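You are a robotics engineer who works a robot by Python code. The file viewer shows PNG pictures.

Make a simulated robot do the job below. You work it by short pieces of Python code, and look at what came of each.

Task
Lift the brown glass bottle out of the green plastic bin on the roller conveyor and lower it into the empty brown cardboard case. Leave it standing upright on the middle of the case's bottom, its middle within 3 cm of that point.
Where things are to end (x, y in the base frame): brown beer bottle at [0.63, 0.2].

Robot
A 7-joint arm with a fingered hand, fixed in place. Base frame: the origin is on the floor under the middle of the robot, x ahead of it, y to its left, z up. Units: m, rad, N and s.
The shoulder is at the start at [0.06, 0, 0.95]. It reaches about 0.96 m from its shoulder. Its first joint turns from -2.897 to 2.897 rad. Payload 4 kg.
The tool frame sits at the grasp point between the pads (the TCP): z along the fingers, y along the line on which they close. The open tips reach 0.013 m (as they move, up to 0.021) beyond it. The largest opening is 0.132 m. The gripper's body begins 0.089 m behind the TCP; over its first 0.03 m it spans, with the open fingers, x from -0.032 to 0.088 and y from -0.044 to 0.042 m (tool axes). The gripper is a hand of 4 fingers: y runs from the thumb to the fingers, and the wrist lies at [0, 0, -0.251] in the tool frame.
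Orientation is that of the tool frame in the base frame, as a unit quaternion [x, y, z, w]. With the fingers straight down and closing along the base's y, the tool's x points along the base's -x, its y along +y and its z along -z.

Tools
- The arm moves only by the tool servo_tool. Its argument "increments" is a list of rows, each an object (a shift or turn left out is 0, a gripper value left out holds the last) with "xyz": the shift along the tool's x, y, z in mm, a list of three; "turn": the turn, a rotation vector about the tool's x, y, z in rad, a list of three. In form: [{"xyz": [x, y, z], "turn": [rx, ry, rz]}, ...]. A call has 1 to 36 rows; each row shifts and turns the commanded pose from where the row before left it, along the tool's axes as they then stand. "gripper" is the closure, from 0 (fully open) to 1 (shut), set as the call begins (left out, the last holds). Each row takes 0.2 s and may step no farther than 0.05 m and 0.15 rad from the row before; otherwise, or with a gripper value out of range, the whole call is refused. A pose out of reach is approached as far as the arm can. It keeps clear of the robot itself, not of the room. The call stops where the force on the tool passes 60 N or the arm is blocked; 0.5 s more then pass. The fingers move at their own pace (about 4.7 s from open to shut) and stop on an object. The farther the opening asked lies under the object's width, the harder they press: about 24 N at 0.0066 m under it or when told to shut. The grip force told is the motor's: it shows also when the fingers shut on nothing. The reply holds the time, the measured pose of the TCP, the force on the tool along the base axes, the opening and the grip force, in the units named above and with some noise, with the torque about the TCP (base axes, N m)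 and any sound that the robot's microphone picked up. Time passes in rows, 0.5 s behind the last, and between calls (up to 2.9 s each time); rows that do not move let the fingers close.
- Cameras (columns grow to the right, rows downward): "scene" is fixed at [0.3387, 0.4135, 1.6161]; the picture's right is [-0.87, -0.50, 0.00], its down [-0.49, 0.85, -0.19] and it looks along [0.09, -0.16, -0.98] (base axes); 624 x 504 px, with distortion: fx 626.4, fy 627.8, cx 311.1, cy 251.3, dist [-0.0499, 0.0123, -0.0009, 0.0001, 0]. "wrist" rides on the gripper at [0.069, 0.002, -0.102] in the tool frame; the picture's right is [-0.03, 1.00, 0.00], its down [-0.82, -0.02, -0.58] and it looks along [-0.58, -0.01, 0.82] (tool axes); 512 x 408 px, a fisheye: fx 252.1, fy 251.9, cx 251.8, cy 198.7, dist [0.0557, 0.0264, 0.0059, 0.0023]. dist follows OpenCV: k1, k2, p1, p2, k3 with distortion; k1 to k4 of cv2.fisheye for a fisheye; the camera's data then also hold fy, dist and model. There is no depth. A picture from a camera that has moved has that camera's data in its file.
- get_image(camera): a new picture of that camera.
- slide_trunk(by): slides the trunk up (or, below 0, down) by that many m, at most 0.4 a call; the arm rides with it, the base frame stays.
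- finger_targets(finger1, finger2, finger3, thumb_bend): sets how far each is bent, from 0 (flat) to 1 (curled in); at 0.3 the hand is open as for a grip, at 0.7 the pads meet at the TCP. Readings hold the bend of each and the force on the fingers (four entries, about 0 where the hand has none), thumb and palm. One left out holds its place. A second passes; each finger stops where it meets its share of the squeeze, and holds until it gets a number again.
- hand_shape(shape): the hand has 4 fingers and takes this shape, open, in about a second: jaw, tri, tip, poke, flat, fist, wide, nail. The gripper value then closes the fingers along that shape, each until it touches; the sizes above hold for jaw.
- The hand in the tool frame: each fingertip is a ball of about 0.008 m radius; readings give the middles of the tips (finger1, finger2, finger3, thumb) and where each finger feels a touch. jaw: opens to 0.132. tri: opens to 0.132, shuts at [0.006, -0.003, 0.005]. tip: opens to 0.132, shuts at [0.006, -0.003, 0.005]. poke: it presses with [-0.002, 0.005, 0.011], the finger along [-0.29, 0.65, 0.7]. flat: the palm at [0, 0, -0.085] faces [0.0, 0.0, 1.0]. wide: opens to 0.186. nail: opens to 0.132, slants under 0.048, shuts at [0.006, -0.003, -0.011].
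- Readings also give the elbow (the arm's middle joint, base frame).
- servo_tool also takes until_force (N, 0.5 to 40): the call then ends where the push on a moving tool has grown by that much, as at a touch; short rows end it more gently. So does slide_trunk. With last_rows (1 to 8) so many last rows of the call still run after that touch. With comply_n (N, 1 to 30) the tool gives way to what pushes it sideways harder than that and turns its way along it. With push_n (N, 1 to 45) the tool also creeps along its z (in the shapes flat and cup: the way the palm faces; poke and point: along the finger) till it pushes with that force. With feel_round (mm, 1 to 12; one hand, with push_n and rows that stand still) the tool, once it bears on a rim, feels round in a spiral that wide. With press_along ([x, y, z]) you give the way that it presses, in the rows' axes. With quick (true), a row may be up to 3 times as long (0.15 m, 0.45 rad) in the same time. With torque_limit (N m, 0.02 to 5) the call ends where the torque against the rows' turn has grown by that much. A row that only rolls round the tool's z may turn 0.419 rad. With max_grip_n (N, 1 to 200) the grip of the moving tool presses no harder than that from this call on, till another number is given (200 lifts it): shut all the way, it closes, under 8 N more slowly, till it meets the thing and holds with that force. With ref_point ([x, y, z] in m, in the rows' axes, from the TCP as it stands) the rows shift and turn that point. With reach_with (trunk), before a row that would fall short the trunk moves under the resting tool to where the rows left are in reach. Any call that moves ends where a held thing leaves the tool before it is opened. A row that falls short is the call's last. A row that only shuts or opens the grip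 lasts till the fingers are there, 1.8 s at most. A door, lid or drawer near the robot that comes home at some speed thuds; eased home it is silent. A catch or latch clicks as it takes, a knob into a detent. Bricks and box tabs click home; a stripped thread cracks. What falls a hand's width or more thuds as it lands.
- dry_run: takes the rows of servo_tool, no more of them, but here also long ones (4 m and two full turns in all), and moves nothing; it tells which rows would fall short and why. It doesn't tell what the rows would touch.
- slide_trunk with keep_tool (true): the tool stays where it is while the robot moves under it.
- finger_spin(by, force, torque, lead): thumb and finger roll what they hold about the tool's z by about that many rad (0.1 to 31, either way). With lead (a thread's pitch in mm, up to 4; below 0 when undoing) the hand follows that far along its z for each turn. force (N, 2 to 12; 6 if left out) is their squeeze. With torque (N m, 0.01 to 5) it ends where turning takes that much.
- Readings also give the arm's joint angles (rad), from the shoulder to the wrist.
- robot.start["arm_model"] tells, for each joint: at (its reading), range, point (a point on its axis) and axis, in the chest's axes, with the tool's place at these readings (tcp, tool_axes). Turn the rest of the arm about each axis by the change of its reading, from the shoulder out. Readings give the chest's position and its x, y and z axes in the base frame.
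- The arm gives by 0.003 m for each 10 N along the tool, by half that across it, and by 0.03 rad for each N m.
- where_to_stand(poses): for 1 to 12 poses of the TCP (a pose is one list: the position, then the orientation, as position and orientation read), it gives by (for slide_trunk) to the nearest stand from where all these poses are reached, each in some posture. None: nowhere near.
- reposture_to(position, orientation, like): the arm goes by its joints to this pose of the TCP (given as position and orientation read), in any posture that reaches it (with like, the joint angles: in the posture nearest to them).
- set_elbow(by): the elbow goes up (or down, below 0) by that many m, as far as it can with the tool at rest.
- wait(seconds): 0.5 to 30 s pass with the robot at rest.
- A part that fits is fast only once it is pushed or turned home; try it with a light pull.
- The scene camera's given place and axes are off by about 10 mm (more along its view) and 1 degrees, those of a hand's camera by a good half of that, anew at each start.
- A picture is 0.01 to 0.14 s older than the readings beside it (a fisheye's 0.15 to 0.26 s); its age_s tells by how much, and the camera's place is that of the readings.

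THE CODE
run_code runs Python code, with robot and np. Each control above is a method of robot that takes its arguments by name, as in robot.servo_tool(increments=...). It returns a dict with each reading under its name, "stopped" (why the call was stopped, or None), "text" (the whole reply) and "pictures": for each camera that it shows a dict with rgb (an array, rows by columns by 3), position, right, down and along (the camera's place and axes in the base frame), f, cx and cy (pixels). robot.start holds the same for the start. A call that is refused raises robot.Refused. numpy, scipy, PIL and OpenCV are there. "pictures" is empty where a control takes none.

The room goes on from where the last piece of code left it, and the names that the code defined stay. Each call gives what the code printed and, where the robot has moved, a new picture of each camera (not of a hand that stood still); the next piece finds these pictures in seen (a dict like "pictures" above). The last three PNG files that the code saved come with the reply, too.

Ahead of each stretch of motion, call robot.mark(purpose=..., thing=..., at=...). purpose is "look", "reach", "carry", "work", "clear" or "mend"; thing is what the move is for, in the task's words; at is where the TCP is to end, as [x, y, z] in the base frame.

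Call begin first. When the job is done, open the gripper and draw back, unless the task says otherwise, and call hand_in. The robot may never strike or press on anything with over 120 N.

Request:
begin()

```text
The code runs in /workdir/runs/start0.
clock: 0.0
position: [0.6484, 0.1951, 0.8543]
orientation: [0.0, 1.0, 0.0, 0.001]
force: [-0.7, -0.1, -0.5]
moment: [0.02, -0.02, 0.0]
grip_width: 0.1319
gripper_force: 0.0
shape: jaw
bend: [0.3, 0.3, 0.3, 0.3]
finger forces: [0.1, 0.0, 0.0, 0.1, 0.0, 0.0]
fingertips: [[0.0182, 0.0731, 0.0054], [-0.018, 0.0742, 0.0055], [-0.0185, -0.0736, 0.0049], [0.017, -0.0741, 0.0057]]
joint angles: [-0.239, 0.819, 0.162, 1.082, -0.126, 1.248, -1.182]
elbow: [0.3436, 0.079, 1.1741]
trunk travel left (down, up): [-0.395, 0.195]
chest position: [0.0005, -0.0001, 0.9492]
chest axes: [[1.0, 0.0, -0.0002], [0.0, 1.0, -0.0001], [0.0002, 0.0001, 1.0]]
at 0 s; pictures: scene, wrist
```

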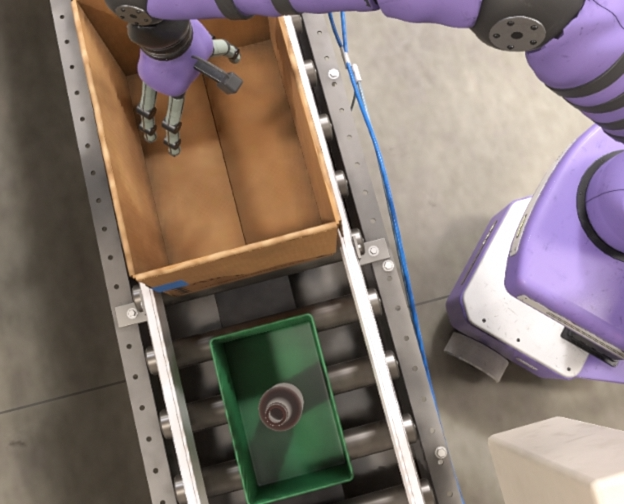

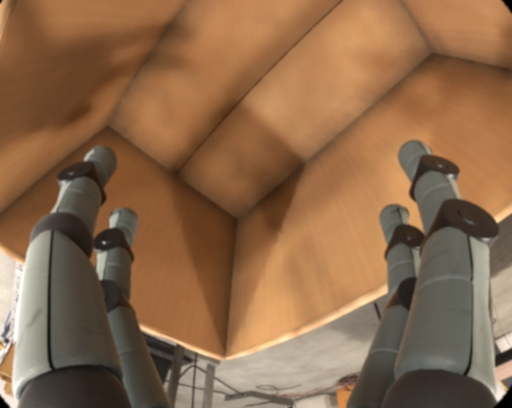

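```python
import cv2
from PIL import Image
s=robot.start
for k,v in s.items():
    if k!='pictures': print(k,v)
for k,v in s['pictures'].items():
    print(k,{a:b for a,b in v.items() if a!='rgb'})
sc=s['pictures']['scene']; wr=s['pictures']['wrist']
Image.fromarray(sc['rgb']).resize((1872,1512),Image.BICUBIC).save('scene0.png')
Image.fromarray(sc['rgb']).crop((190,300,370,504)).resize((1080,1224),Image.BICUBIC).save('scene0c.png')
Image.fromarray(wr['rgb']).resize((1536,1224),Image.BICUBIC).save('wrist0.png')
```

```text
stopped None
text clock: 0.0
position: [0.6484, 0.1951, 0.8543]
orientation: [0.0, 1.0, 0.0, 0.001]
force: [-0.7, -0.1, -0.5]
moment: [0.02, -0.02, 0.0]
grip_width: 0.1319
gripper_force: 0.0
shape: jaw
bend: [0.3, 0.3, 0.3, 0.3]
finger forces: [0.1, 0.0, 0.0, 0.1, 0.0, 0.0]
fingertips: [[0.0182, 0.0731, 0.0054], [-0.018, 0.0742, 0.0055], [-0.0185, -0.0736, 0.0049], [0.017, -0.0741, 0.0057]]
joint angles: [-0.239, 0.819, 0.162, 1.082, -0.126, 1.248, -1.182]
elbow: [0.3436, 0.079, 1.1741]
trunk travel left (down, up): [-0.395, 0.195]
chest position: [0.0005, -0.0001, 0.9492]
chest axes: [[1.0, 0.0, -0.0002], [0.0, 1.0, -0.0001], [0.0002, 0.0001, 1.0]]
clock 0.0
position [0.6484, 0.1951, 0.8543]
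orientation [0.0, 1.0, 0.0, 0.001]
force [-0.7, -0.1, -0.5]
moment [0.02, -0.02, 0.0]
grip_width 0.1319
gripper_force 0.0
shape jaw
bend [0.3, 0.3, 0.3, 0.3]
finger forces [0.1, 0.0, 0.0, 0.1, 0.0, 0.0]
fingertips [[0.0182, 0.0731, 0.0054], [-0.018, 0.0742, 0.0055], [-0.0185, -0.0736, 0.0049], [0.017, -0.0741, 0.0057]]
joint angles [-0.239, 0.819, 0.162, 1.082, -0.126, 1.248, -1.182]
elbow [0.3436, 0.079, 1.1741]
trunk travel left (down, up) [-0.395, 0.195]
chest position [0.0005, -0.0001, 0.9492]
chest axes [[1.0, 0.0, -0.0002], [0.0, 1.0, -0.0001], [0.0002, 0.0001, 1.0]]
arm_model {'at': [-0.23841, 0.81873, 0.16197, 1.08228, -0.12497, 1.24843, -1.18124], 'range': [[-2.86234, 2.86234], [-1.46608, 2.05949], [-2.56563, 2.56563], [0.03491, 2.56563], [-2.86234, 2.86234], [-2.00713, 2.00713], [-3.00197, 3.00197]], 'point': [[0.0598, -0.0001, -0.1654], [0.0598, -0.0001, 0.0002], [0.1385, 0.019, 0.076], [0.3452, 0.0755, 0.2257], [0.4506, 0.1137, 0.2277], [0.6479, 0.1946, 0.1568], [0.648, 0.1946, 0.0868]], 'axis': [[0.0002, 0.0001, -1.0], [-0.2362, 0.9717, 0.0], [0.7095, 0.1724, 0.6833], [-0.3402, 0.933, 0.1177], [0.878, 0.3599, -0.3155], [-0.3795, 0.9252, -0.0006], [0.0014, -0.0001, -1.0]], 'slides': [False, False, False, False, False, False, False], 'tcp': [0.6482, 0.1946, -0.0945], 'tool_axes': [[-1.0, 0.0002, -0.0014], [0.0002, 1.0, -0.0001], [0.0014, -0.0001, -1.0]]}
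scene {'position': array([0.3387, 0.4135, 1.6161]), 'right': array([-0.8666, -0.4989,  0.    ]), 'down': array([-0.4902,  0.8515, -0.1863]), 'along': array([ 0.093 , -0.1615, -0.9825]), 'f': 626.4, 'cx': 311.1, 'cy': 251.3, 'fy': 627.8, 'dist': array([-0.0499,  0.0123, -0.0009,  0.0001,  0.    ]), 'model': 'radial', 'age_s': 0.042}
wrist {'position': array([0.5803, 0.1964, 0.9568]), 'right': array([0.0259, 0.9997, 0.0011]), 'down': array([ 0.8158, -0.0217,  0.578 ]), 'along': array([ 0.5778, -0.014 , -0.8161]), 'f': 252.1, 'cx': 251.8, 'cy': 198.7, 'fy': 251.9, 'dist': array([0.0557, 0.0264, 0.0059, 0.0023]), 'model': 'fisheye', 'age_s': 0.24}
at 0 s; pictures: scene0.png, scene0c.png, wrist0.png
```

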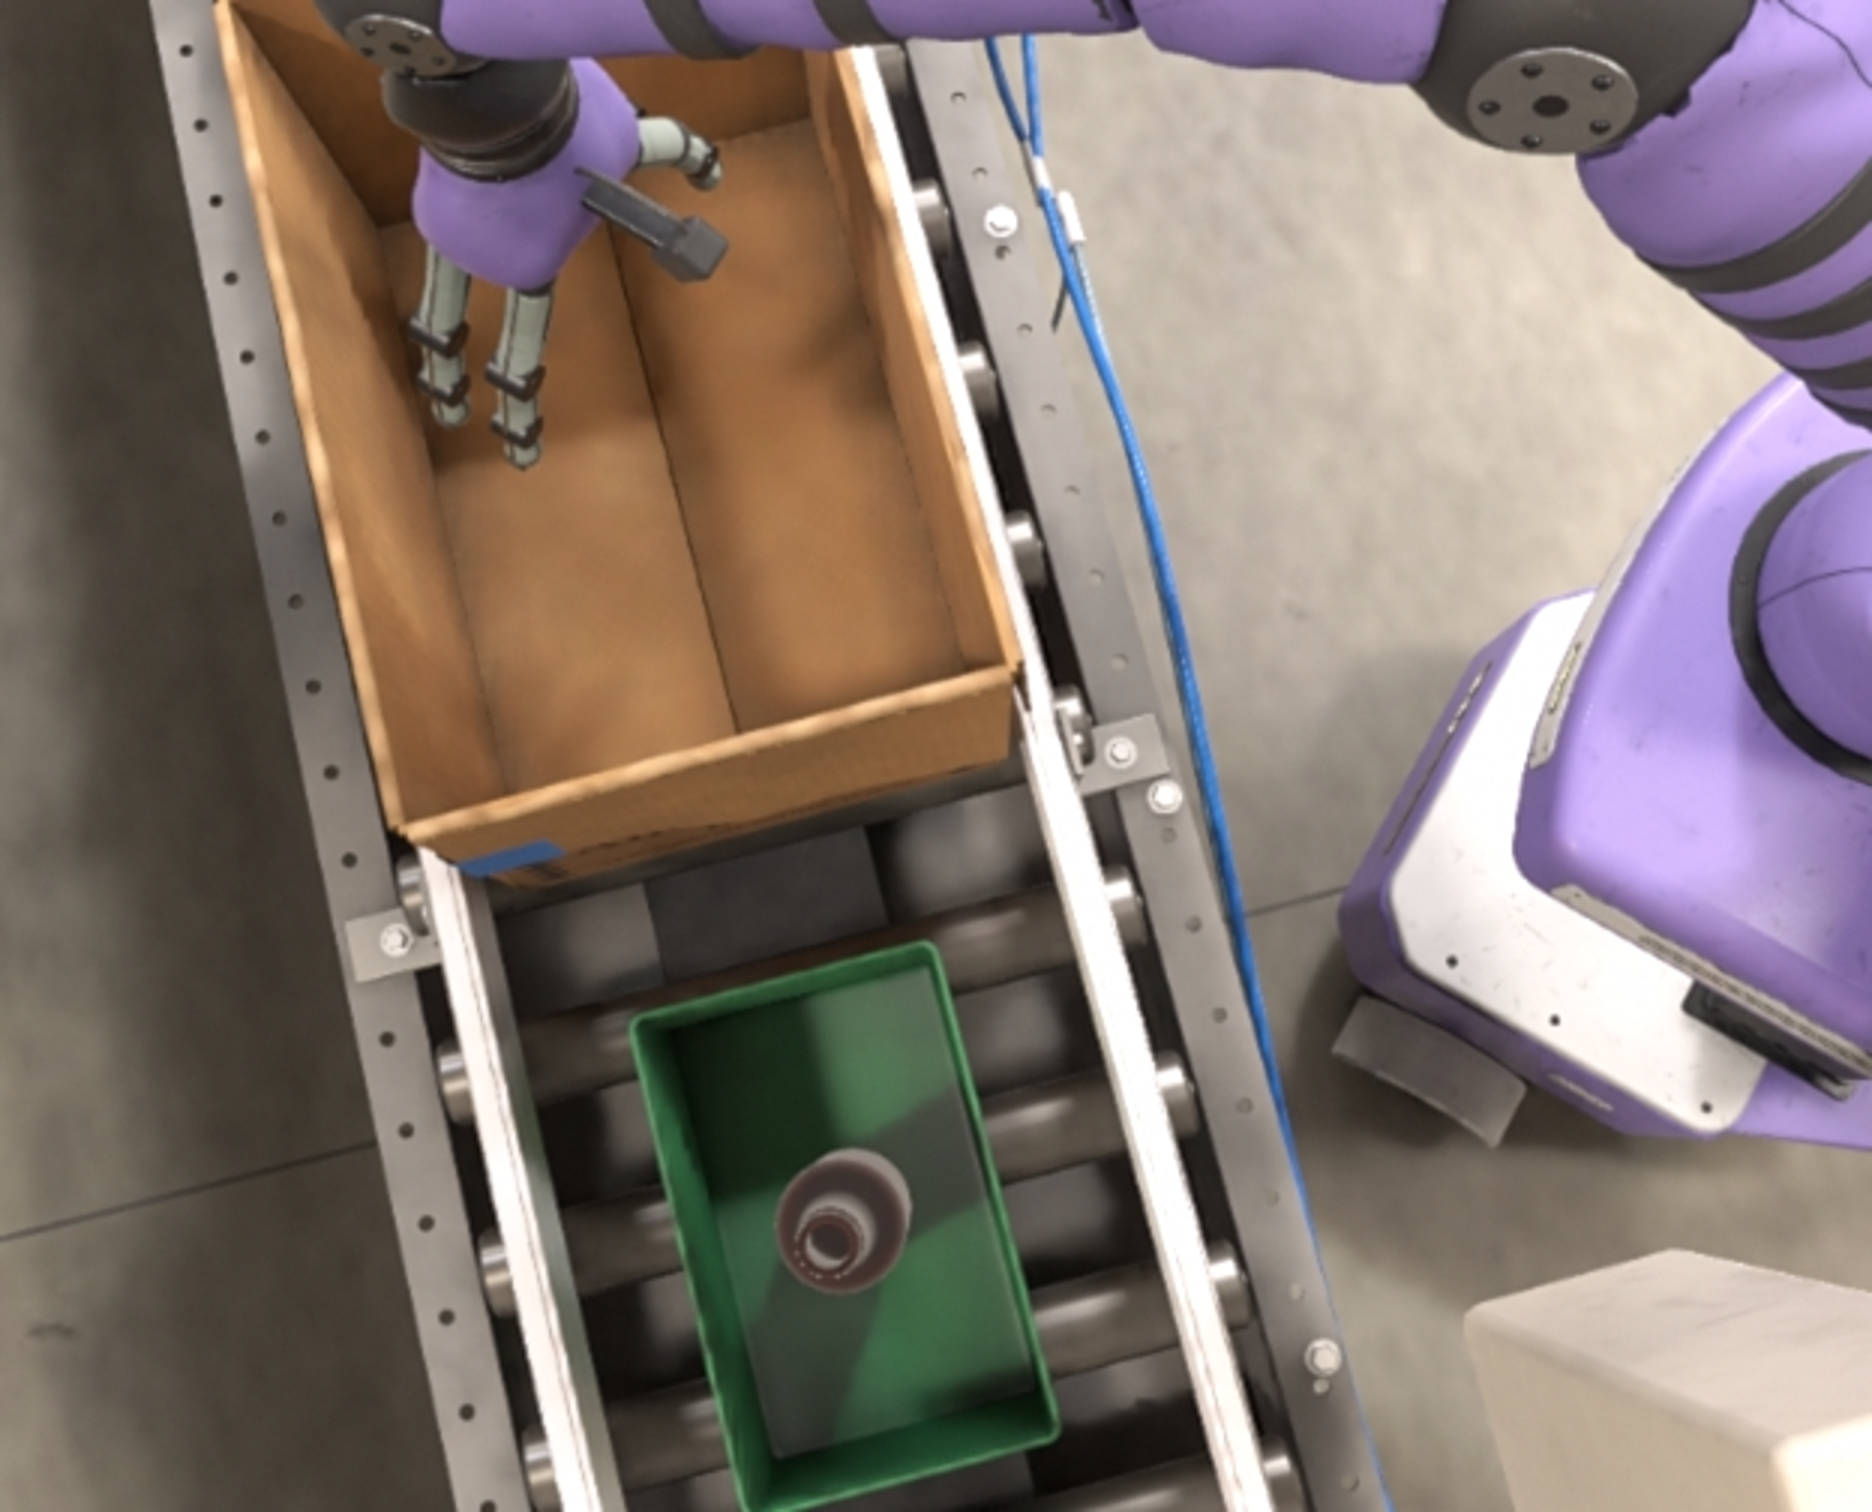

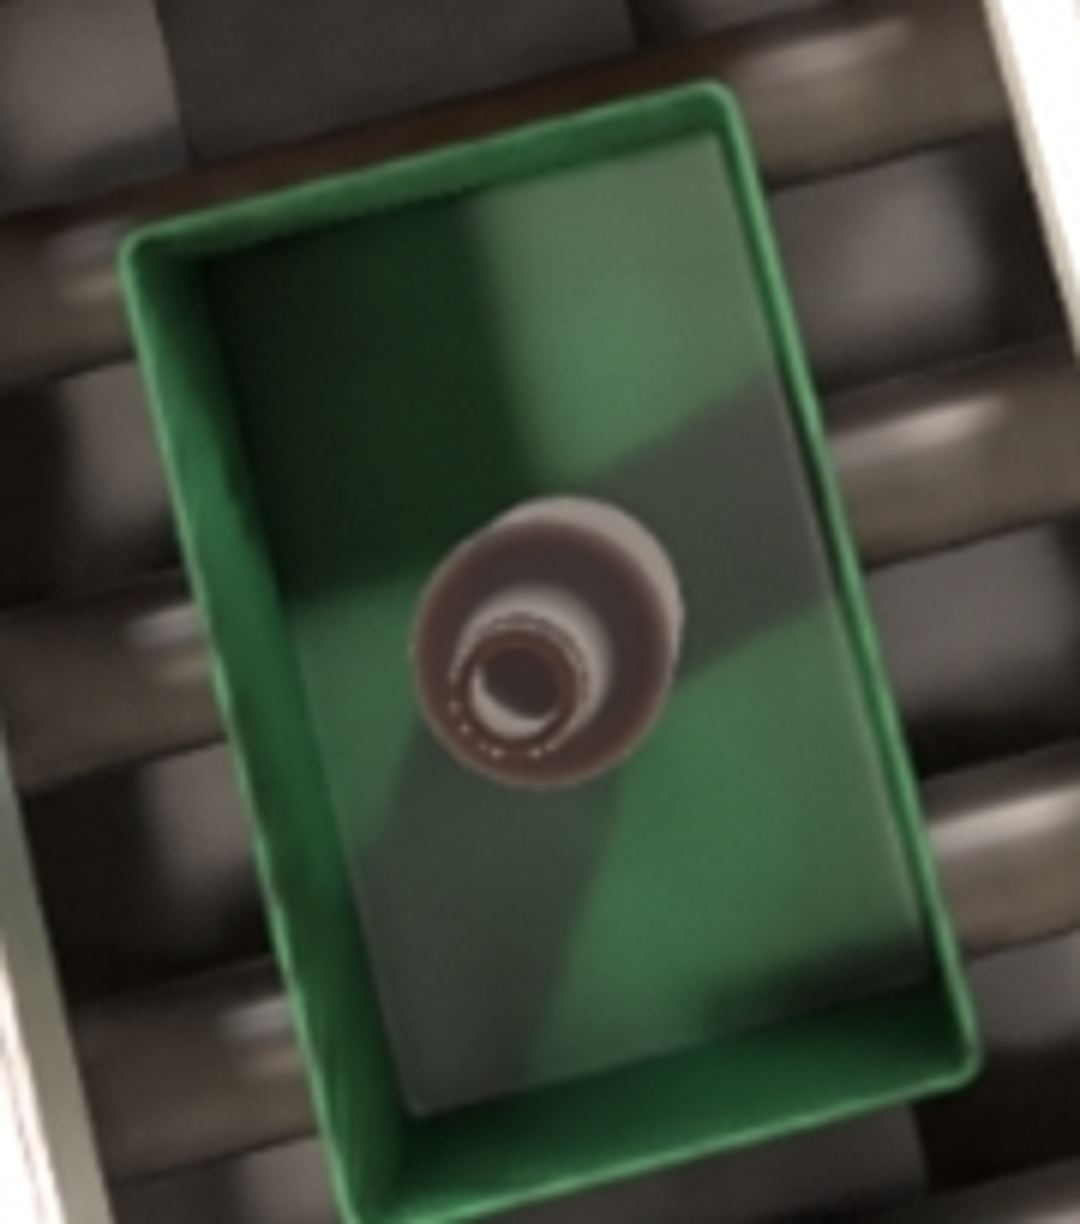

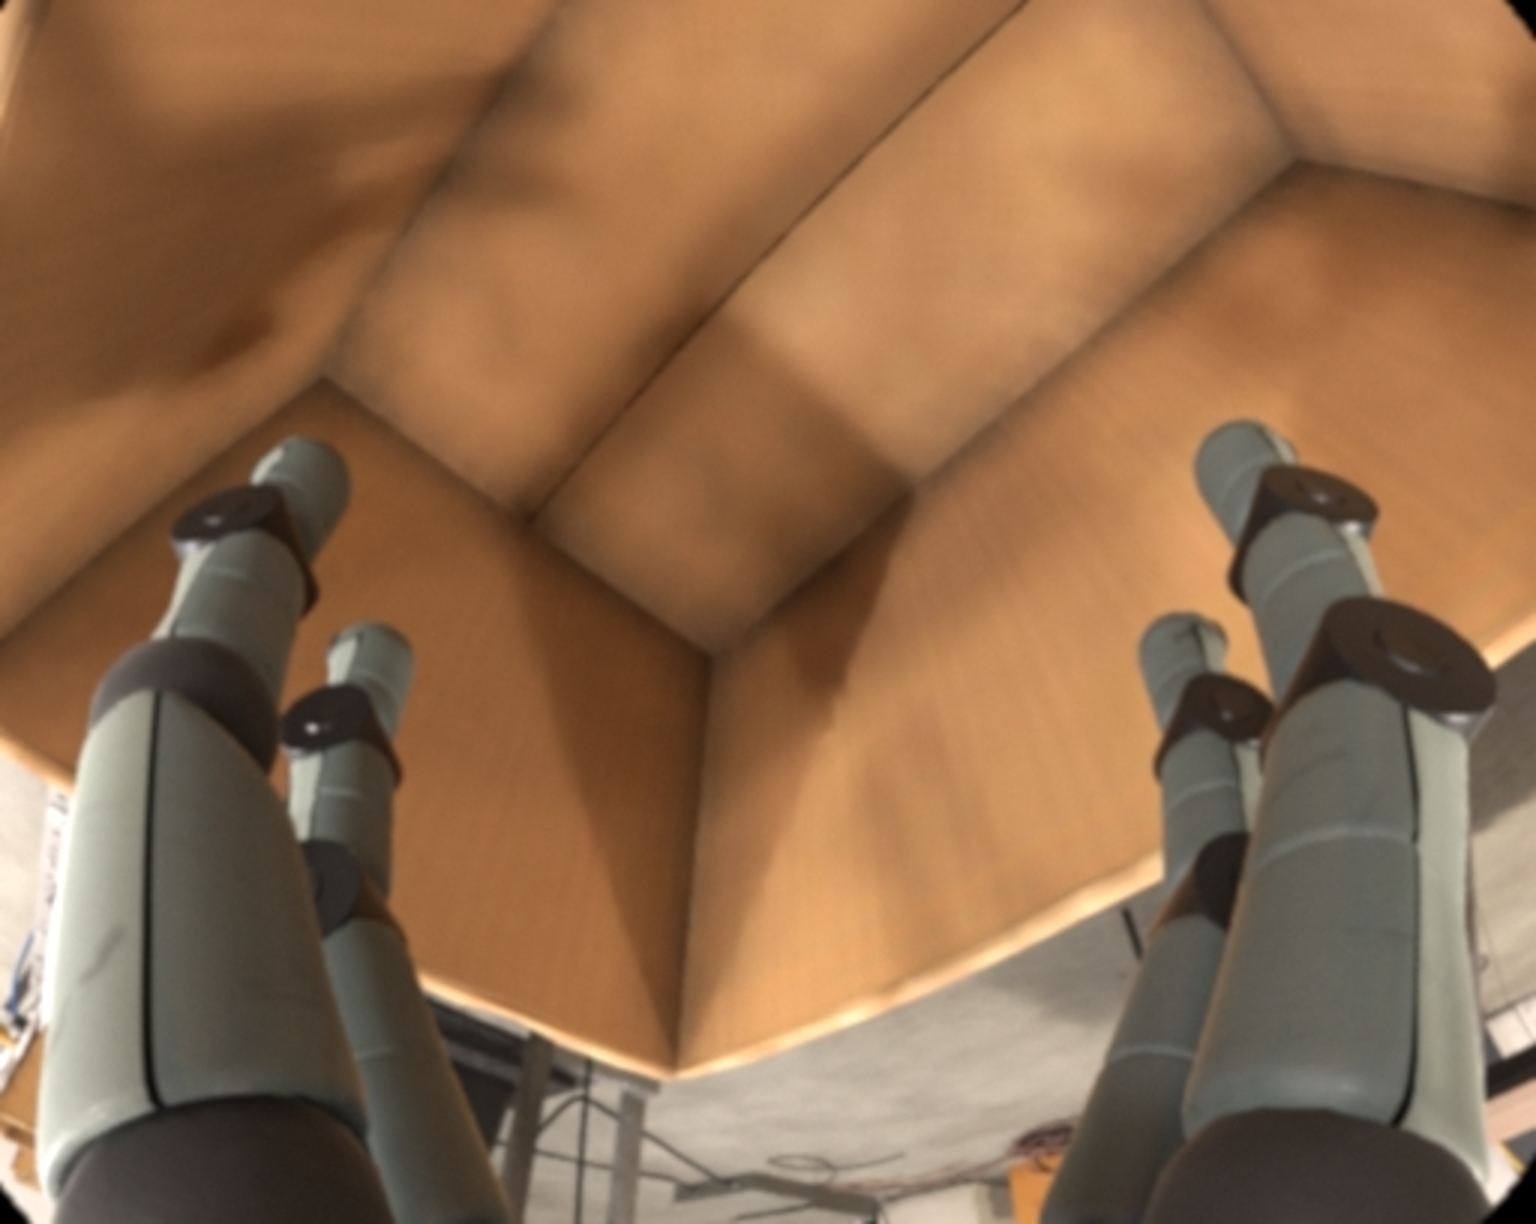

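```python
from scipy.spatial.transform import Rotation as Rot
from scipy.optimize import least_squares
def Kof(c): return np.array([[c['f'],0,c['cx']],[0,c['fy'],c['cy']],[0,0,1.]])
def Rof(c): return np.array([c['right'],c['down'],c['along']]).T
def ray(c,u,v):
    p=np.array([[[u,v]]],float)
    if c['model']=='fisheye':
        x=(u-c['cx'])/c['f'];y=(v-c['cy'])/c['fy'];td=np.hypot(x,y);k=c['dist'];t=td
        for _ in range(30):
            f=t*(1+k[0]*t**2+k[1]*t**4+k[2]*t**6+k[3]*t**8)-td
            t-=f/(1+3*k[0]*t**2+5*k[1]*t**4+7*k[2]*t**6+9*k[3]*t**8)
        d=np.array([np.sin(t)*x/td,np.sin(t)*y/td,np.cos(t)])
    else:
        q=cv2.undistortPoints(p,Kof(c),np.array(c['dist']))[0,0]; d=np.array([q[0],q[1],1.])
    d=Rof(c)@d
    return np.array(c['position']),d/np.linalg.norm(d)
def proj(c,P):
    P=np.atleast_2d(P); X=(P-c['position'])@Rof(c)
    if c['model']=='fisheye':
        r=np.hypot(X[:,0],X[:,1]);t=np.arctan2(r,X[:,2]);k=c['dist']
        td=t*(1+k[0]*t**2+k[1]*t**4+k[2]*t**6+k[3]*t**8)
        return np.c_[c['cx']+c['f']*td*X[:,0]/r,c['cy']+c['fy']*td*X[:,1]/r]
    return cv2.projectPoints(X.reshape(-1,1,3),np.zeros(3),np.zeros(3),Kof(c),np.array(c['dist']))[0][:,0]
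def tri(rays):
    A=np.zeros((3,3));b=np.zeros(3)
    for o,d in rays:
        M=np.eye(3)-np.outer(d,d);A+=M;b+=M@o
    p=np.linalg.solve(A,b)
    return p,[np.linalg.norm(np.cross(p-o,d)) for o,d in rays]
def atz(c,u,v,z):
    o,d=ray(c,u,v);return o+d*(z-o[2])/d[2]
t3=lambda u,v:((u+.5)/3-.5,(v+.5)/3-.5)
np.set_printoptions(precision=4,suppress=True)
print(tri([ray(sc,*t3(809,118)),ray(wr,*t3(322,378))]))
print(tri([ray(sc,*t3(379,226)),ray(wr,*t3(714,655))]))
print(tri([ray(sc,*t3(224,-5)),ray(wr,*t3(676,1075))]))
for z in (0.5,0.53,0.56,0.6):
    P=[atz(wr,*t3(*p),z) for p in [(322,378),(714,655),(1299,158)]]
    print(z,P,(P[0]+P[2])/2,np.linalg.norm(P[0]-P[1]),np.linalg.norm(P[2]-P[1]))
    Q=[atz(sc,*t3(*p),z) for p in [(809,118),(379,226)]];print('   ',Q,np.linalg.norm(Q[0]-Q[1]))
for z in (0.75,0.78,0.8,0.82):
    Q=[atz(sc,*t3(*p),z) for p in [(400,835),(1018,668),(224,-5)]];print(z,Q,np.linalg.norm(Q[0]-Q[1]),np.linalg.norm(Q[0]-Q[2]),(Q[1]+Q[2])/2, atz(wr,*t3(676,1075),z))
# fingertips check
R0=Rot.from_quat(s['orientation']).as_matrix()
tips=np.array(s['position'])+np.array(s['fingertips'])@R0.T
print((proj(sc,tips)+.5)*3,(proj(wr,tips)+.5)*3)
c6=lambda u,v:(190+(u+.5)/6-.5,300+(v+.5)/6-.5)
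for z in (0.55,0.6,0.65,0.7,0.75,0.78,0.8):
    print(z,'mouth',atz(sc,*c6(514,692),z),'shoulder',atz(sc,*c6(543,655),z),'base',atz(sc,*c6(568,610),z))
```

```text
(array([ 0.7022, -0.0675,  0.5535]), [np.float64(0.0036589079467365003), np.float64(0.003658907946736739)])
(array([0.8372, 0.1604, 0.6564]), [np.float64(0.009918602643247194), np.float64(0.009918602643247048)])
(array([0.8584, 0.1548, 0.8612]), [np.float64(0.006085380560894907), np.float64(0.006085380560894971)])
0.5 [array([ 0.7142, -0.1004,  0.5   ]), array([0.9585, 0.1539, 0.5   ]), array([0.5776, 0.5349, 0.5   ])] [0.6459 0.2172 0.5   ] 0.3526290038462541 0.5388004886185866
    [array([ 0.7244, -0.0933,  0.5   ]), array([0.9265, 0.1089, 0.5   ])] 0.28589324777532
0.53 [array([ 0.7054, -0.0809,  0.53  ]), array([0.9337, 0.1567, 0.53  ]), array([0.5778, 0.5127, 0.53  ])] [0.6416 0.2159 0.53  ] 0.3294703564833214 0.5034151675621995
    [array([ 0.7141, -0.0797,  0.53  ]), array([0.9107, 0.1171, 0.53  ])] 0.278208634001232
0.56 [array([ 0.6966, -0.0614,  0.56  ]), array([0.9088, 0.1595, 0.56  ]), array([0.5779, 0.4904, 0.56  ])] [0.6373 0.2145 0.56  ] 0.3063117091203888 0.4680298465058125
    [array([ 0.7037, -0.0661,  0.56  ]), array([0.8949, 0.1253, 0.56  ])] 0.27052402022714406
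0.6 [array([ 0.6849, -0.0354,  0.6   ]), array([0.8757, 0.1632, 0.6   ]), array([0.5782, 0.4608, 0.6   ])] [0.6315 0.2127 0.6   ] 0.2754335126364787 0.4208494184306299
    [array([ 0.6899, -0.0479,  0.6   ]), array([0.8738, 0.1362, 0.6   ])] 0.2602778685283601
0.75 [array([0.6181, 0.4287, 0.75  ]), array([0.4072, 0.2152, 0.75  ]), array([0.9365, 0.1092, 0.75  ])] 0.3000962413207924 0.4510703421708222 [0.6718 0.1622 0.75  ] [1.17   0.1203 0.75  ]
0.78 [array([0.6084, 0.4282, 0.78  ]), array([0.4048, 0.222 , 0.78  ]), array([0.9158, 0.1198, 0.78  ])] 0.289701497942864 0.43544615297197137 [0.6603 0.1709 0.78  ] [1.0844 0.1314 0.78  ]
0.8 [array([0.6019, 0.4278, 0.8   ]), array([0.4032, 0.2266, 0.8   ]), array([0.902 , 0.1268, 0.8   ])] 0.28277166902424516 0.42503002683940416 [0.6526 0.1767 0.8   ] [1.0274 0.1387 0.8   ]
0.82 [array([0.5955, 0.4275, 0.82  ]), array([0.4017, 0.2312, 0.82  ]), array([0.8882, 0.1338, 0.82  ])] 0.27584184010562623 0.41461390070683707 [0.6449 0.1825 0.82  ] [0.9704 0.1461 0.82  ]
[[515.4122 466.6561]
 [443.6495 429.0961]
 [622.8497 154.1685]
 [691.625  190.6192]] [[1186.9246  460.7889]
 [1141.8384  629.7301]
 [ 386.7113  649.5908]
 [ 328.9179  486.7504]]
0.55 mouth [0.3537 0.5066 0.55  ] shoulder [0.3518 0.494  0.55  ] base [0.352 0.48  0.55 ]
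0.6 mouth [0.353  0.5022 0.6   ] shoulder [0.3512 0.4902 0.6   ] base [0.3513 0.4769 0.6   ]
0.65 mouth [0.3523 0.4978 0.65  ] shoulder [0.3506 0.4864 0.65  ] base [0.3507 0.4738 0.65  ]
0.7 mouth [0.3516 0.4935 0.7   ] shoulder [0.35   0.4826 0.7   ] base [0.3501 0.4706 0.7   ]
0.75 mouth [0.3509 0.4891 0.75  ] shoulder [0.3493 0.4789 0.75  ] base [0.3495 0.4675 0.75  ]
0.78 mouth [0.3505 0.4865 0.78  ] shoulder [0.349  0.4766 0.78  ] base [0.3491 0.4657 0.78  ]
0.8 mouth [0.3502 0.4848 0.8   ] shoulder [0.3487 0.4751 0.8   ] base [0.3488 0.4644 0.8   ]
at 0 s; pictures: none, as the robot has not moved
```

```python
def avg(cam,n=6):
    ims=[robot.get_image(camera=cam)['pictures'][cam] for _ in range(n)]
    c=dict(ims[-1]); c['rgb']=np.mean([i['rgb'].astype(float) for i in ims],0).round().astype(np.uint8); return c
sc=avg('scene'); wr=avg('wrist')
def crop(c,box,k,name,gain=1.0):
    a=np.clip(c['rgb'].astype(float)*gain,0,255).astype(np.uint8)
    Image.fromarray(a).crop(box).resize(((box[2]-box[0])*k,(box[3]-box[1])*k),Image.BICUBIC).save(name)
crop(sc,(60,0,310,180),6,'a.png',1.3)
crop(sc,(110,190,370,320),6,'b.png',1.2)
crop(sc,(245,370,320,445),14,'c.png',1.5)
print(wr['position'],wr['along'])
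```

```text
[0.5803 0.1964 0.9568] [ 0.5778 -0.014  -0.8161]
at 0 s; pictures: a.png, b.png, c.png
```

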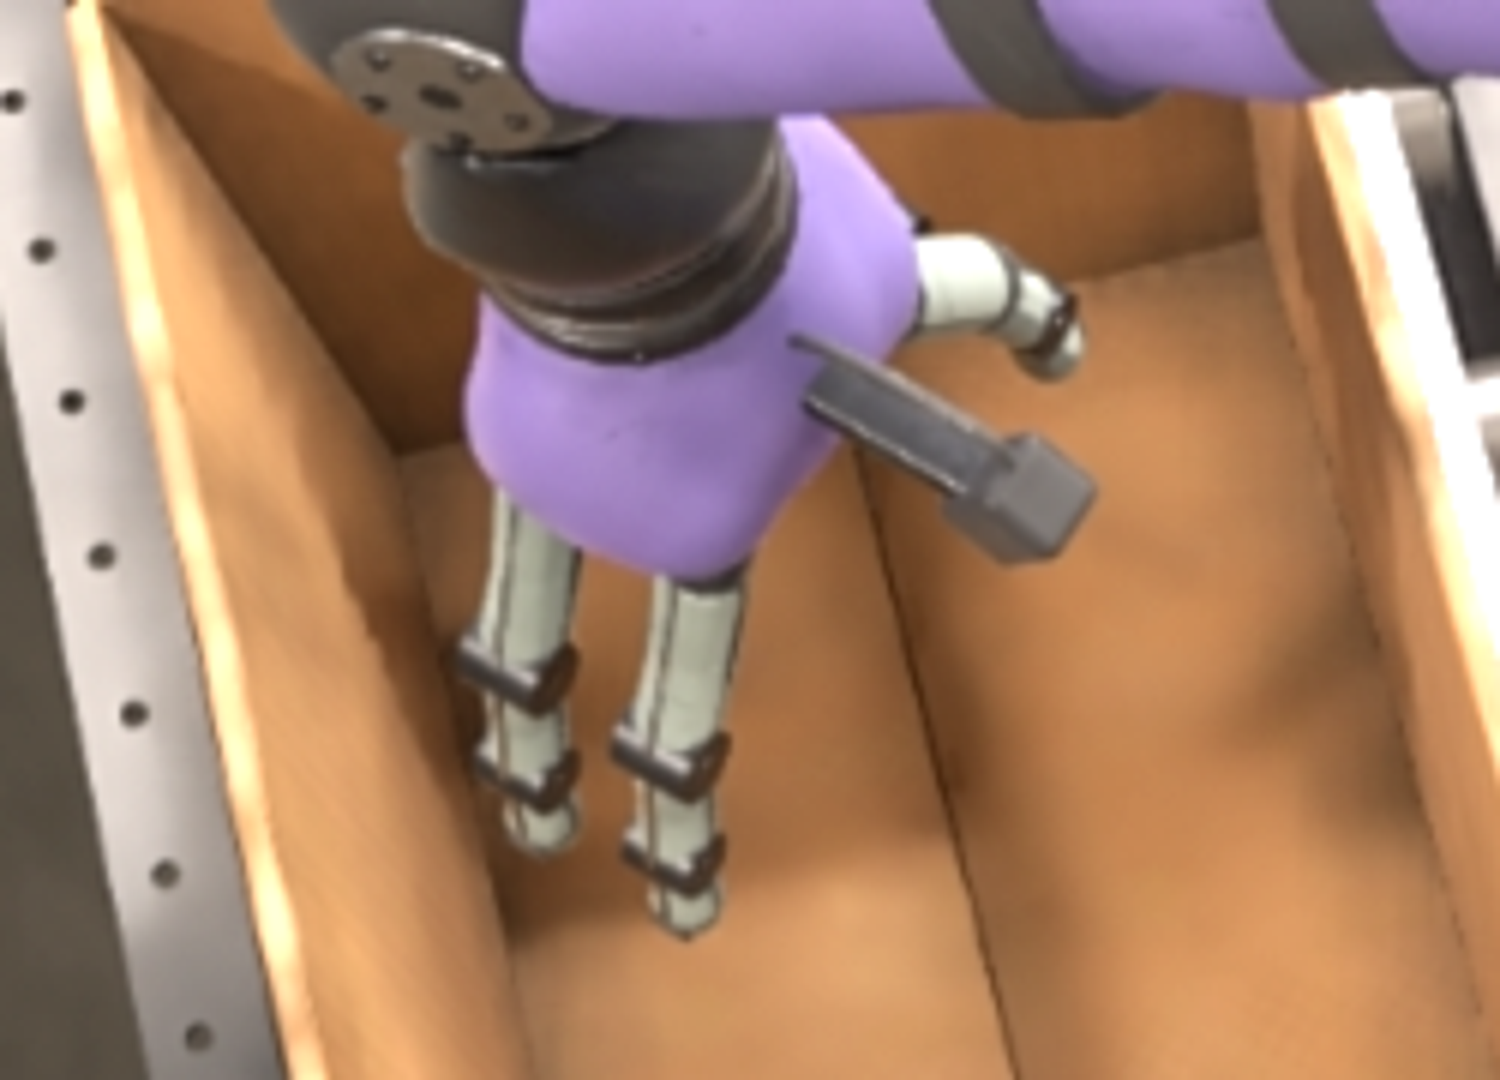

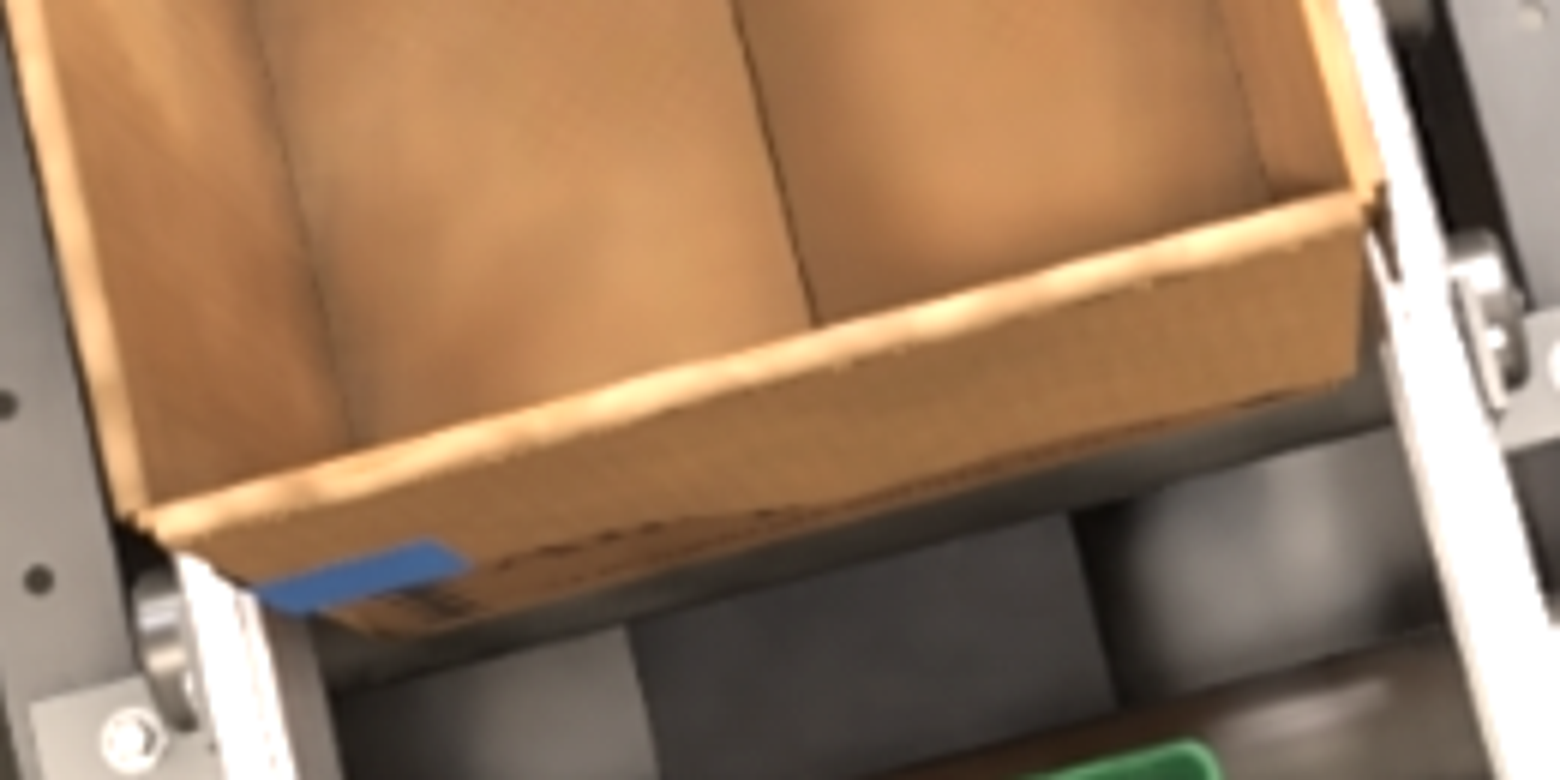

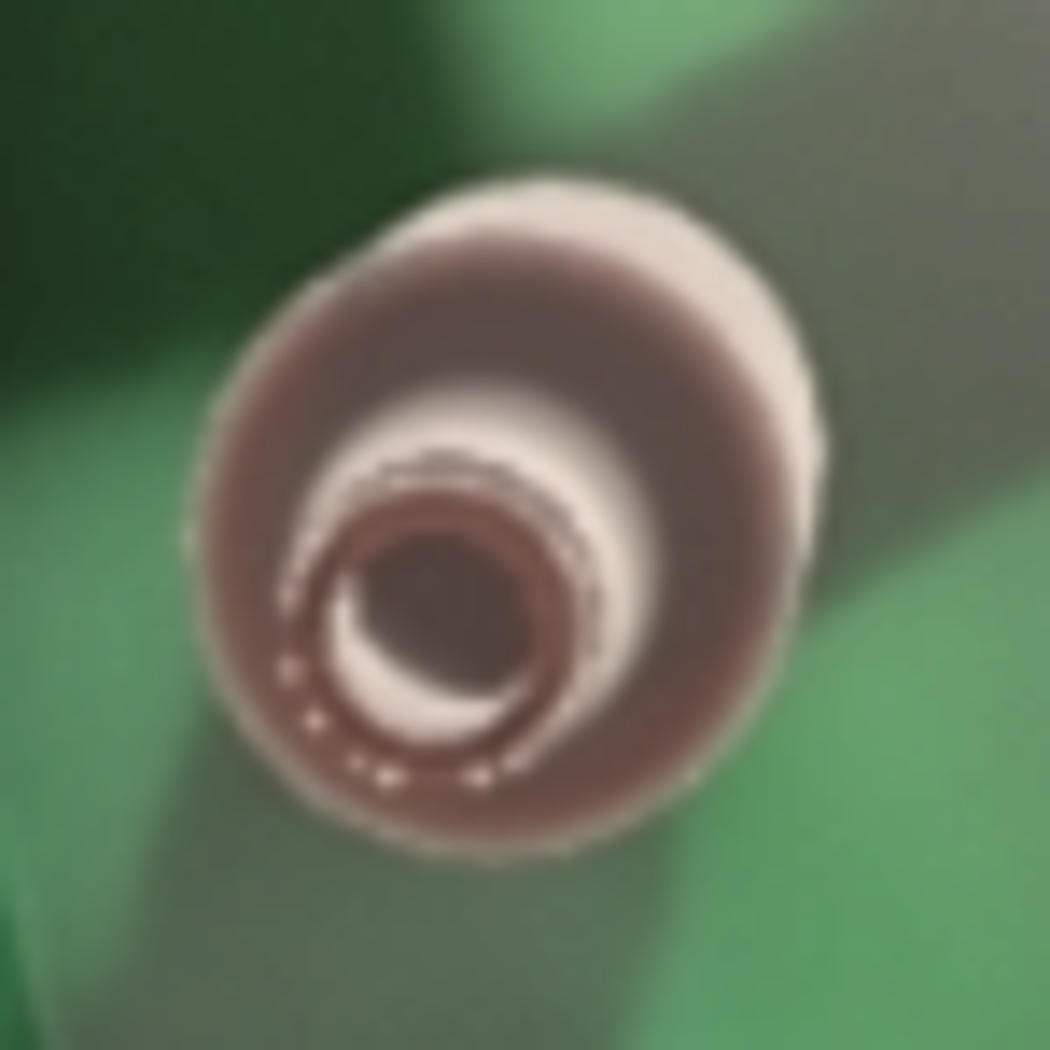

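```python
def un(box,k): return lambda u,v:np.array([box[0]+(u+.5)/k-.5,box[1]+(v+.5)/k-.5])
A=un((60,0),6);B=un((110,190),6);C=un((245,370),14);T=un((0,0),3)
def adj(c,x):
    c=dict(c);R=Rof(c);c['position']=np.array(c['position'])+R@x[:3];R=R@Rot.from_rotvec(x[3:6]).as_matrix()
    c['right'],c['down'],c['along']=R.T;return c
def boxpt(b,i,j,k):
    cx,cy,yaw,L,W,z0,z1=b
    e1=np.array([np.cos(yaw),np.sin(yaw)]);e2=np.array([-e1[1],e1[0]])
    return np.r_[np.array([cx,cy])+e1*i*L/2+e2*j*W/2,z0+(z1-z0)*k]
# e1 ~ (+x,-y) far end ; e2 ~ (+x,+y) left in scene
obsS=[((1,-1,0),A(1259,235)),((1,1,0),A(399,456)),((1,1,1),A(103,6)),((-1,1,1),B(148,510)),((-1,-1,1),B(1352,186))]
obsW=[((1,-1,0),T(322,378)),((1,1,0),T(714,655)),((-1,1,0),T(1299,158)),((1,1,1),T(676,1071)),((1,0,0),T(530,521))]
tipS=[(0,A(686,903)),(1,A(542,822)),(3,A(1052,347))]
tipW=[(0,T(1244,468)),(1,T(1183,655)),(2,T(371,664)),(3,T(302,485))]
def res0(x,usew=False):
    S=adj(sc,x[7:13]);W=adj(wr,x[13:19]);r=[]
    for ijk,p in obsS:r+=list((proj(S,boxpt(x[:7],*ijk))[0]-p)/0.8)
    for ijk,p in obsW:r+=list((proj(W,boxpt(x[:7],*ijk))[0]-p)/0.8)
    for i,p in tipS:r+=list((proj(S,tips[i])[0]-p)/2)
    if usew:
        for i,p in tipW:r+=list((proj(W,tips[i])[0]-p)/3)
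    r+=list(x[7:10]/[.007,.007,.015])+list(x[10:13]/0.012)+list(x[13:16]/[.004,.004,.008])+list(x[16:19]/0.007)
    r+=[(x[0]-.63)/.004,(x[1]-.2)/.004]
    return np.array(r)
x0=np.r_[.63,.2,-.78,.38,.25,.63,.865,np.zeros(12)]
for uw in (False,True):
    o=least_squares(res0,x0,args=(uw,));print(o.x,o.cost);print(np.sqrt(np.diag(np.linalg.inv(o.jac.T@o.jac)))[:7]);print(o.fun)
    S=adj(sc,o.x[7:13])
    for z in (0.63,0.65,0.75,0.78,0.84,0.87,0.9):
        f=lambda c,r:(atz(S,*C(*c),z),round(np.linalg.norm(atz(S,*C(c[0]-r,c[1]),z)-atz(S,*C(c[0]+r,c[1]),z)),4))
        print(z,'mouth',f((432,635),150),'sh',f((495,548),312),'base',f((553,445),272))
X0=o.x
```

```text
[ 0.6304  0.2035 -0.7781  0.3836  0.2526  0.6307  0.8593  0.0014 -0.0021
  0.0029 -0.0094 -0.0066 -0.0046 -0.0013  0.0007  0.0028 -0.0056 -0.012
 -0.0067] 11.103837564973823
[0.0024 0.0019 0.0061 0.0059 0.0041 0.0083 0.0058]
[ 0.702   0.6085 -0.2815  0.8065 -0.8912 -1.0666  1.2279 -0.581  -0.5935
  0.4455  0.6785 -1.4295 -0.6236  0.8494 -0.2433 -0.2276  0.9789 -0.3596
 -1.4282  1.4255  0.1778 -0.1434  0.2099  0.2717 -0.6879 -0.033   0.1982
 -0.2954  0.1947 -0.782  -0.5476 -0.3872 -0.3211  0.1717  0.35   -0.8055
 -1.7132 -0.9554  0.0886  0.8791]
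0.63 mouth (array([0.3521, 0.5072, 0.63  ]), np.float64(0.0328)) sh (array([0.3509, 0.4958, 0.63  ]), np.float64(0.0683)) base (array([0.351 , 0.4831, 0.63  ]), np.float64(0.0597))
0.65 mouth (array([0.3518, 0.5053, 0.65  ]), np.float64(0.0321)) sh (array([0.3506, 0.494 , 0.65  ]), np.float64(0.067)) base (array([0.3508, 0.4816, 0.65  ]), np.float64(0.0585))
0.75 mouth (array([0.3505, 0.4954, 0.75  ]), np.float64(0.0288)) sh (array([0.3494, 0.4854, 0.75  ]), np.float64(0.06)) base (array([0.3495, 0.4742, 0.75  ]), np.float64(0.0524))
0.78 mouth (array([0.3501, 0.4925, 0.78  ]), np.float64(0.0278)) sh (array([0.349 , 0.4828, 0.78  ]), np.float64(0.0579)) base (array([0.3492, 0.472 , 0.78  ]), np.float64(0.0506))
0.84 mouth (array([0.3492, 0.4866, 0.84  ]), np.float64(0.0258)) sh (array([0.3483, 0.4776, 0.84  ]), np.float64(0.0538)) base (array([0.3484, 0.4676, 0.84  ]), np.float64(0.0469))
0.87 mouth (array([0.3488, 0.4836, 0.87  ]), np.float64(0.0248)) sh (array([0.3479, 0.475 , 0.87  ]), np.float64(0.0517)) base (array([0.348 , 0.4654, 0.87  ]), np.float64(0.0451))
0.9 mouth (array([0.3484, 0.4807, 0.9   ]), np.float64(0.0238)) sh (array([0.3476, 0.4724, 0.9   ]), np.float64(0.0496)) base (array([0.3477, 0.4632, 0.9   ]), np.float64(0.0433))
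[ 0.633   0.2026 -0.7752  0.3854  0.2546  0.6197  0.85    0.0007 -0.004
  0.0062 -0.0118 -0.006  -0.008  -0.0009 -0.0032  0.0114 -0.0071 -0.0135
 -0.0087] 13.86846084150327
[0.0014 0.0011 0.0054 0.0053 0.0037 0.0049 0.0021]
[ 0.7857  0.6791 -0.4142  0.8211 -0.8963 -0.6479  1.2282 -0.5822 -0.5962
  0.5686  0.5674 -1.3346 -0.4507  0.8264 -0.3357 -0.2725  0.638  -0.1589
 -1.4274  1.4293  0.1282 -0.5942  0.1217 -0.2547 -0.458  -0.6343 -0.1558
 -0.0561  0.2841 -0.7564  0.1654 -0.2194  0.5449  0.3129  0.0961 -0.57
  0.4158 -0.9811 -0.5027 -0.6696 -0.2285 -0.7979  1.4264 -1.019  -1.9221
 -1.2465  0.7549  0.6417]
0.63 mouth (array([0.3515, 0.5066, 0.63  ]), np.float64(0.0327)) sh (array([0.3503, 0.4952, 0.63  ]), np.float64(0.0681)) base (array([0.3505, 0.4825, 0.63  ]), np.float64(0.0595))
0.65 mouth (array([0.3512, 0.5046, 0.65  ]), np.float64(0.0321)) sh (array([0.3501, 0.4934, 0.65  ]), np.float64(0.0668)) base (array([0.3503, 0.481 , 0.65  ]), np.float64(0.0583))
0.75 mouth (array([0.3501, 0.4947, 0.75  ]), np.float64(0.0287)) sh (array([0.3491, 0.4846, 0.75  ]), np.float64(0.0598)) base (array([0.3493, 0.4735, 0.75  ]), np.float64(0.0522))
0.78 mouth (array([0.3498, 0.4917, 0.78  ]), np.float64(0.0277)) sh (array([0.3488, 0.482 , 0.78  ]), np.float64(0.0577)) base (array([0.349 , 0.4712, 0.78  ]), np.float64(0.0504))
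0.84 mouth (array([0.3491, 0.4857, 0.84  ]), np.float64(0.0257)) sh (array([0.3482, 0.4767, 0.84  ]), np.float64(0.0536)) base (array([0.3484, 0.4667, 0.84  ]), np.float64(0.0468))
0.87 mouth (array([0.3488, 0.4827, 0.87  ]), np.float64(0.0247)) sh (array([0.3479, 0.474 , 0.87  ]), np.float64(0.0515)) base (array([0.3481, 0.4645, 0.87  ]), np.float64(0.0449))
0.9 mouth (array([0.3485, 0.4797, 0.9   ]), np.float64(0.0237)) sh (array([0.3476, 0.4714, 0.9   ]), np.float64(0.0494)) base (array([0.3478, 0.4622, 0.9   ]), np.float64(0.0431))
at 0 s; pictures: none, as the robot has not moved
```

```python
from scipy.special import comb
def bez(P,n=400):
    P=np.array(P,float);t=np.linspace(0,1,n)[:,None];m=len(P)-1
    return sum(comb(m,i)*t**i*(1-t)**(m-i)*P[i] for i in range(m+1))
def timed(curve,vmax=0.042,acc=0.012):
    d=np.r_[0,np.cumsum(np.linalg.norm(np.diff(curve,axis=0),axis=1))];L=d[-1]
    for n in range(1,60):
        i=np.arange(n);v=np.minimum(vmax,acc*np.minimum(i+.6,n-i-.4))
        if v.sum()>=L:break
    sv=np.cumsum(v)*L/v.sum()
    return np.array([np.interp(sv,d,curve[:,k]) for k in range(3)]).T
RT=np.diag([-1.,1,-1])
def rows(p0,pts,R=RT):
    d=np.diff(np.vstack([p0,pts]),axis=0)
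    return [{'xyz':[float(a) for a in (R.T@x*1000)]} for x in d]
p0=np.array(s['position']); p1=np.array([0.349,0.483,0.935])
pts=timed(bez([p0,p0+[0,0,0.09],[0.58,0.26,0.96],[0.40,0.434,0.96],p1]))
print(pts)
rw=rows(p0,pts,R0)
print(robot.dry_run(increments=rw+[{'xyz':[0,0,125]},{'xyz':[0,0,-290]},{'xyz':[-281,-283,0]},{'xyz':[0,0,290]}])['text'])
```

```text
[[0.6482 0.1952 0.8611]
 [0.646  0.1973 0.8788]
 [0.6357 0.2072 0.9041]
 [0.6123 0.2296 0.9261]
 [0.5852 0.2556 0.9383]
 [0.5573 0.2824 0.9454]
 [0.529  0.3096 0.9495]
 [0.5006 0.3369 0.9516]
 [0.4722 0.3643 0.9522]
 [0.4438 0.3917 0.9515]
 [0.4154 0.419  0.9494]
 [0.3871 0.4463 0.9456]
 [0.3663 0.4664 0.9412]
 [0.3536 0.4785 0.937 ]
 [0.349  0.483  0.935 ]]
would fall short: row 18 (row 18: joint 6 at its end (1 is at the shoulder); short by 0.07 m and 0.0 rad; another posture of the arm reaches the last pose; with reach_with the robot looks for a place from which the rows are in reach)
fingertips at the last pose, as now bent (base frame): [[0.612, 0.274, 0.806], [0.648, 0.274, 0.806], [0.648, 0.126, 0.806], [0.612, 0.126, 0.806]]
at 0 s; pictures: scene, wrist
```

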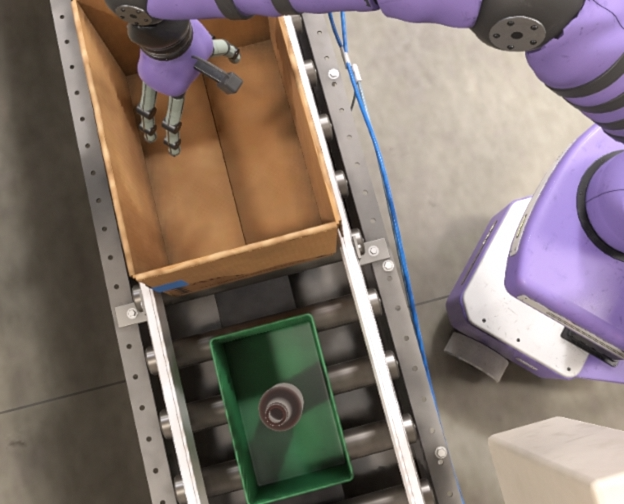

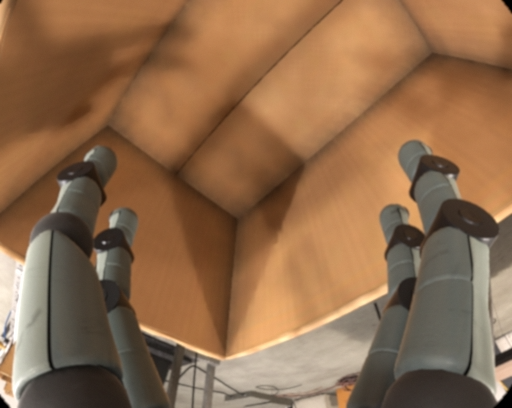

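```python
for up in (0.09,):
  for zc in (1.07,1.09,1.11):
    q=np.array([[0.349,0.483,0.935-up],[0.349,0.483,0.80-up],[0.349,0.483,zc-up],[0.5,0.33,zc-up],[0.63,0.2,zc-up],[0.63,0.2,0.79-up]])
    print(up,zc,robot.dry_run(increments=rows(p0,q,R0))['text'])
```

```text
0.09 1.07 every row is in reach
fingertips at the last pose, as now bent (base frame): [[0.612, 0.274, 0.696], [0.648, 0.274, 0.696], [0.648, 0.126, 0.696], [0.612, 0.126, 0.696]]
0.09 1.09 every row is in reach
fingertips at the last pose, as now bent (base frame): [[0.612, 0.274, 0.696], [0.648, 0.274, 0.696], [0.648, 0.126, 0.696], [0.612, 0.126, 0.696]]
0.09 1.11 every row is in reach
fingertips at the last pose, as now bent (base frame): [[0.612, 0.274, 0.696], [0.648, 0.274, 0.696], [0.648, 0.126, 0.696], [0.612, 0.126, 0.696]]
at 0 s; pictures: scene, wrist
```

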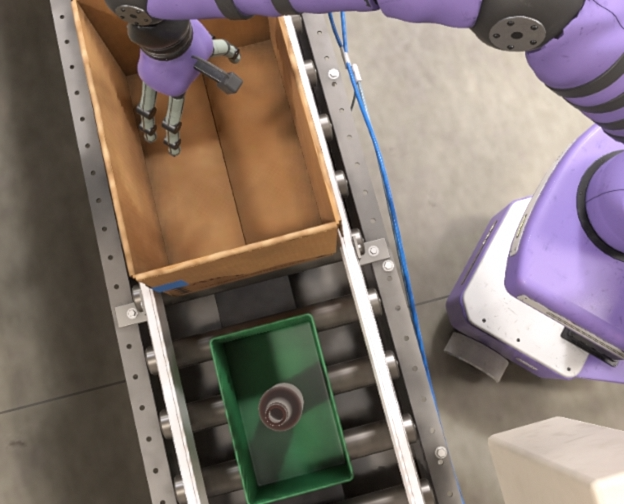

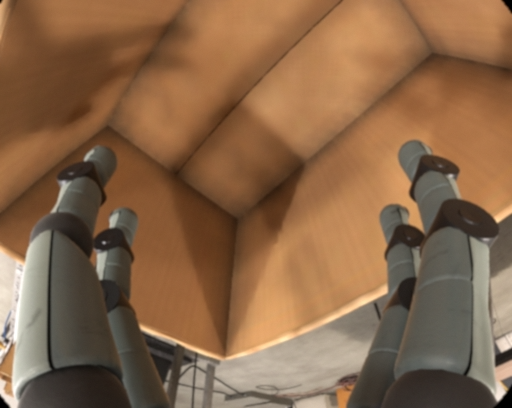

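```python
robot.mark(purpose='reach',thing='brown glass bottle',at=[0.349,0.483,0.935])
r=robot.slide_trunk(by=0.09);print(r['text'])
pa=np.array(r['position']);Ra=Rot.from_quat(r['orientation']).as_matrix()
assert pa[2]>0.93 and r['stopped'] is None
wr1=robot.get_image(camera='wrist')['pictures']['wrist']
r=robot.servo_tool(increments=rows(pa,timed(bez([pa,p1])),Ra),gripper=0.4);print(r['text'])
```

```text
clock: 1.7
position: [0.6478, 0.1954, 0.9446]
orientation: [0.0, 1.0, 0.0, 0.0]
force: [0.2, 0.4, -0.1]
moment: [0.01, 0.01, 0.01]
grip_width: 0.1319
gripper_force: 0.1
shape: jaw
bend: [0.3, 0.3, 0.3, 0.3]
finger forces: [0.0, 0.0, 0.1, 0.1, 0.1, 0.1]
fingertips: [[0.0182, 0.0731, 0.0054], [-0.018, 0.0742, 0.0055], [-0.0185, -0.0736, 0.0049], [0.017, -0.0741, 0.0057]]
joint angles: [-0.241, 0.819, 0.159, 1.08, -0.122, 1.25, -1.182]
elbow: [0.3462, 0.0757, 1.2662]
trunk travel left (down, up): [-0.485, 0.105]
chest position: [-0.0008, -0.0003, 1.039]
chest axes: [[1.0, 0.0, -0.0002], [0.0, 1.0, 0.0], [0.0002, 0.0, 1.0]]
clock: 4.9
position: [0.3502, 0.4815, 0.9353]
orientation: [0.0, 1.0, 0.0, 0.001]
force: [0.8, 0.2, -0.5]
moment: [-0.01, -0.03, 0.02]
grip_width: 0.0789
gripper_force: 0.0
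shape: jaw
bend: [0.46, 0.46, 0.46, 0.47]
finger forces: [0.0, 0.0, 0.1, 0.1, 0.0, 0.0]
fingertips: [[0.0182, 0.0468, 0.0047], [-0.0179, 0.0471, 0.0049], [-0.0183, -0.047, 0.0051], [0.0179, -0.0481, 0.0066]]
joint angles: [-0.885, 0.661, 0.229, 1.414, -0.161, 1.086, -0.429]
elbow: [0.2136, 0.2043, 1.3089]
joints allow a turn about the tool's z of: [4.189, -3.142]
trunk travel left (down, up): [-0.485, 0.105]
chest position: [-0.0008, -0.0002, 1.0391]
chest axes: [[1.0, 0.0, -0.0002], [0.0, 1.0, -0.0001], [0.0002, 0.0001, 1.0]]
at 5 s; pictures: scene, wrist
```

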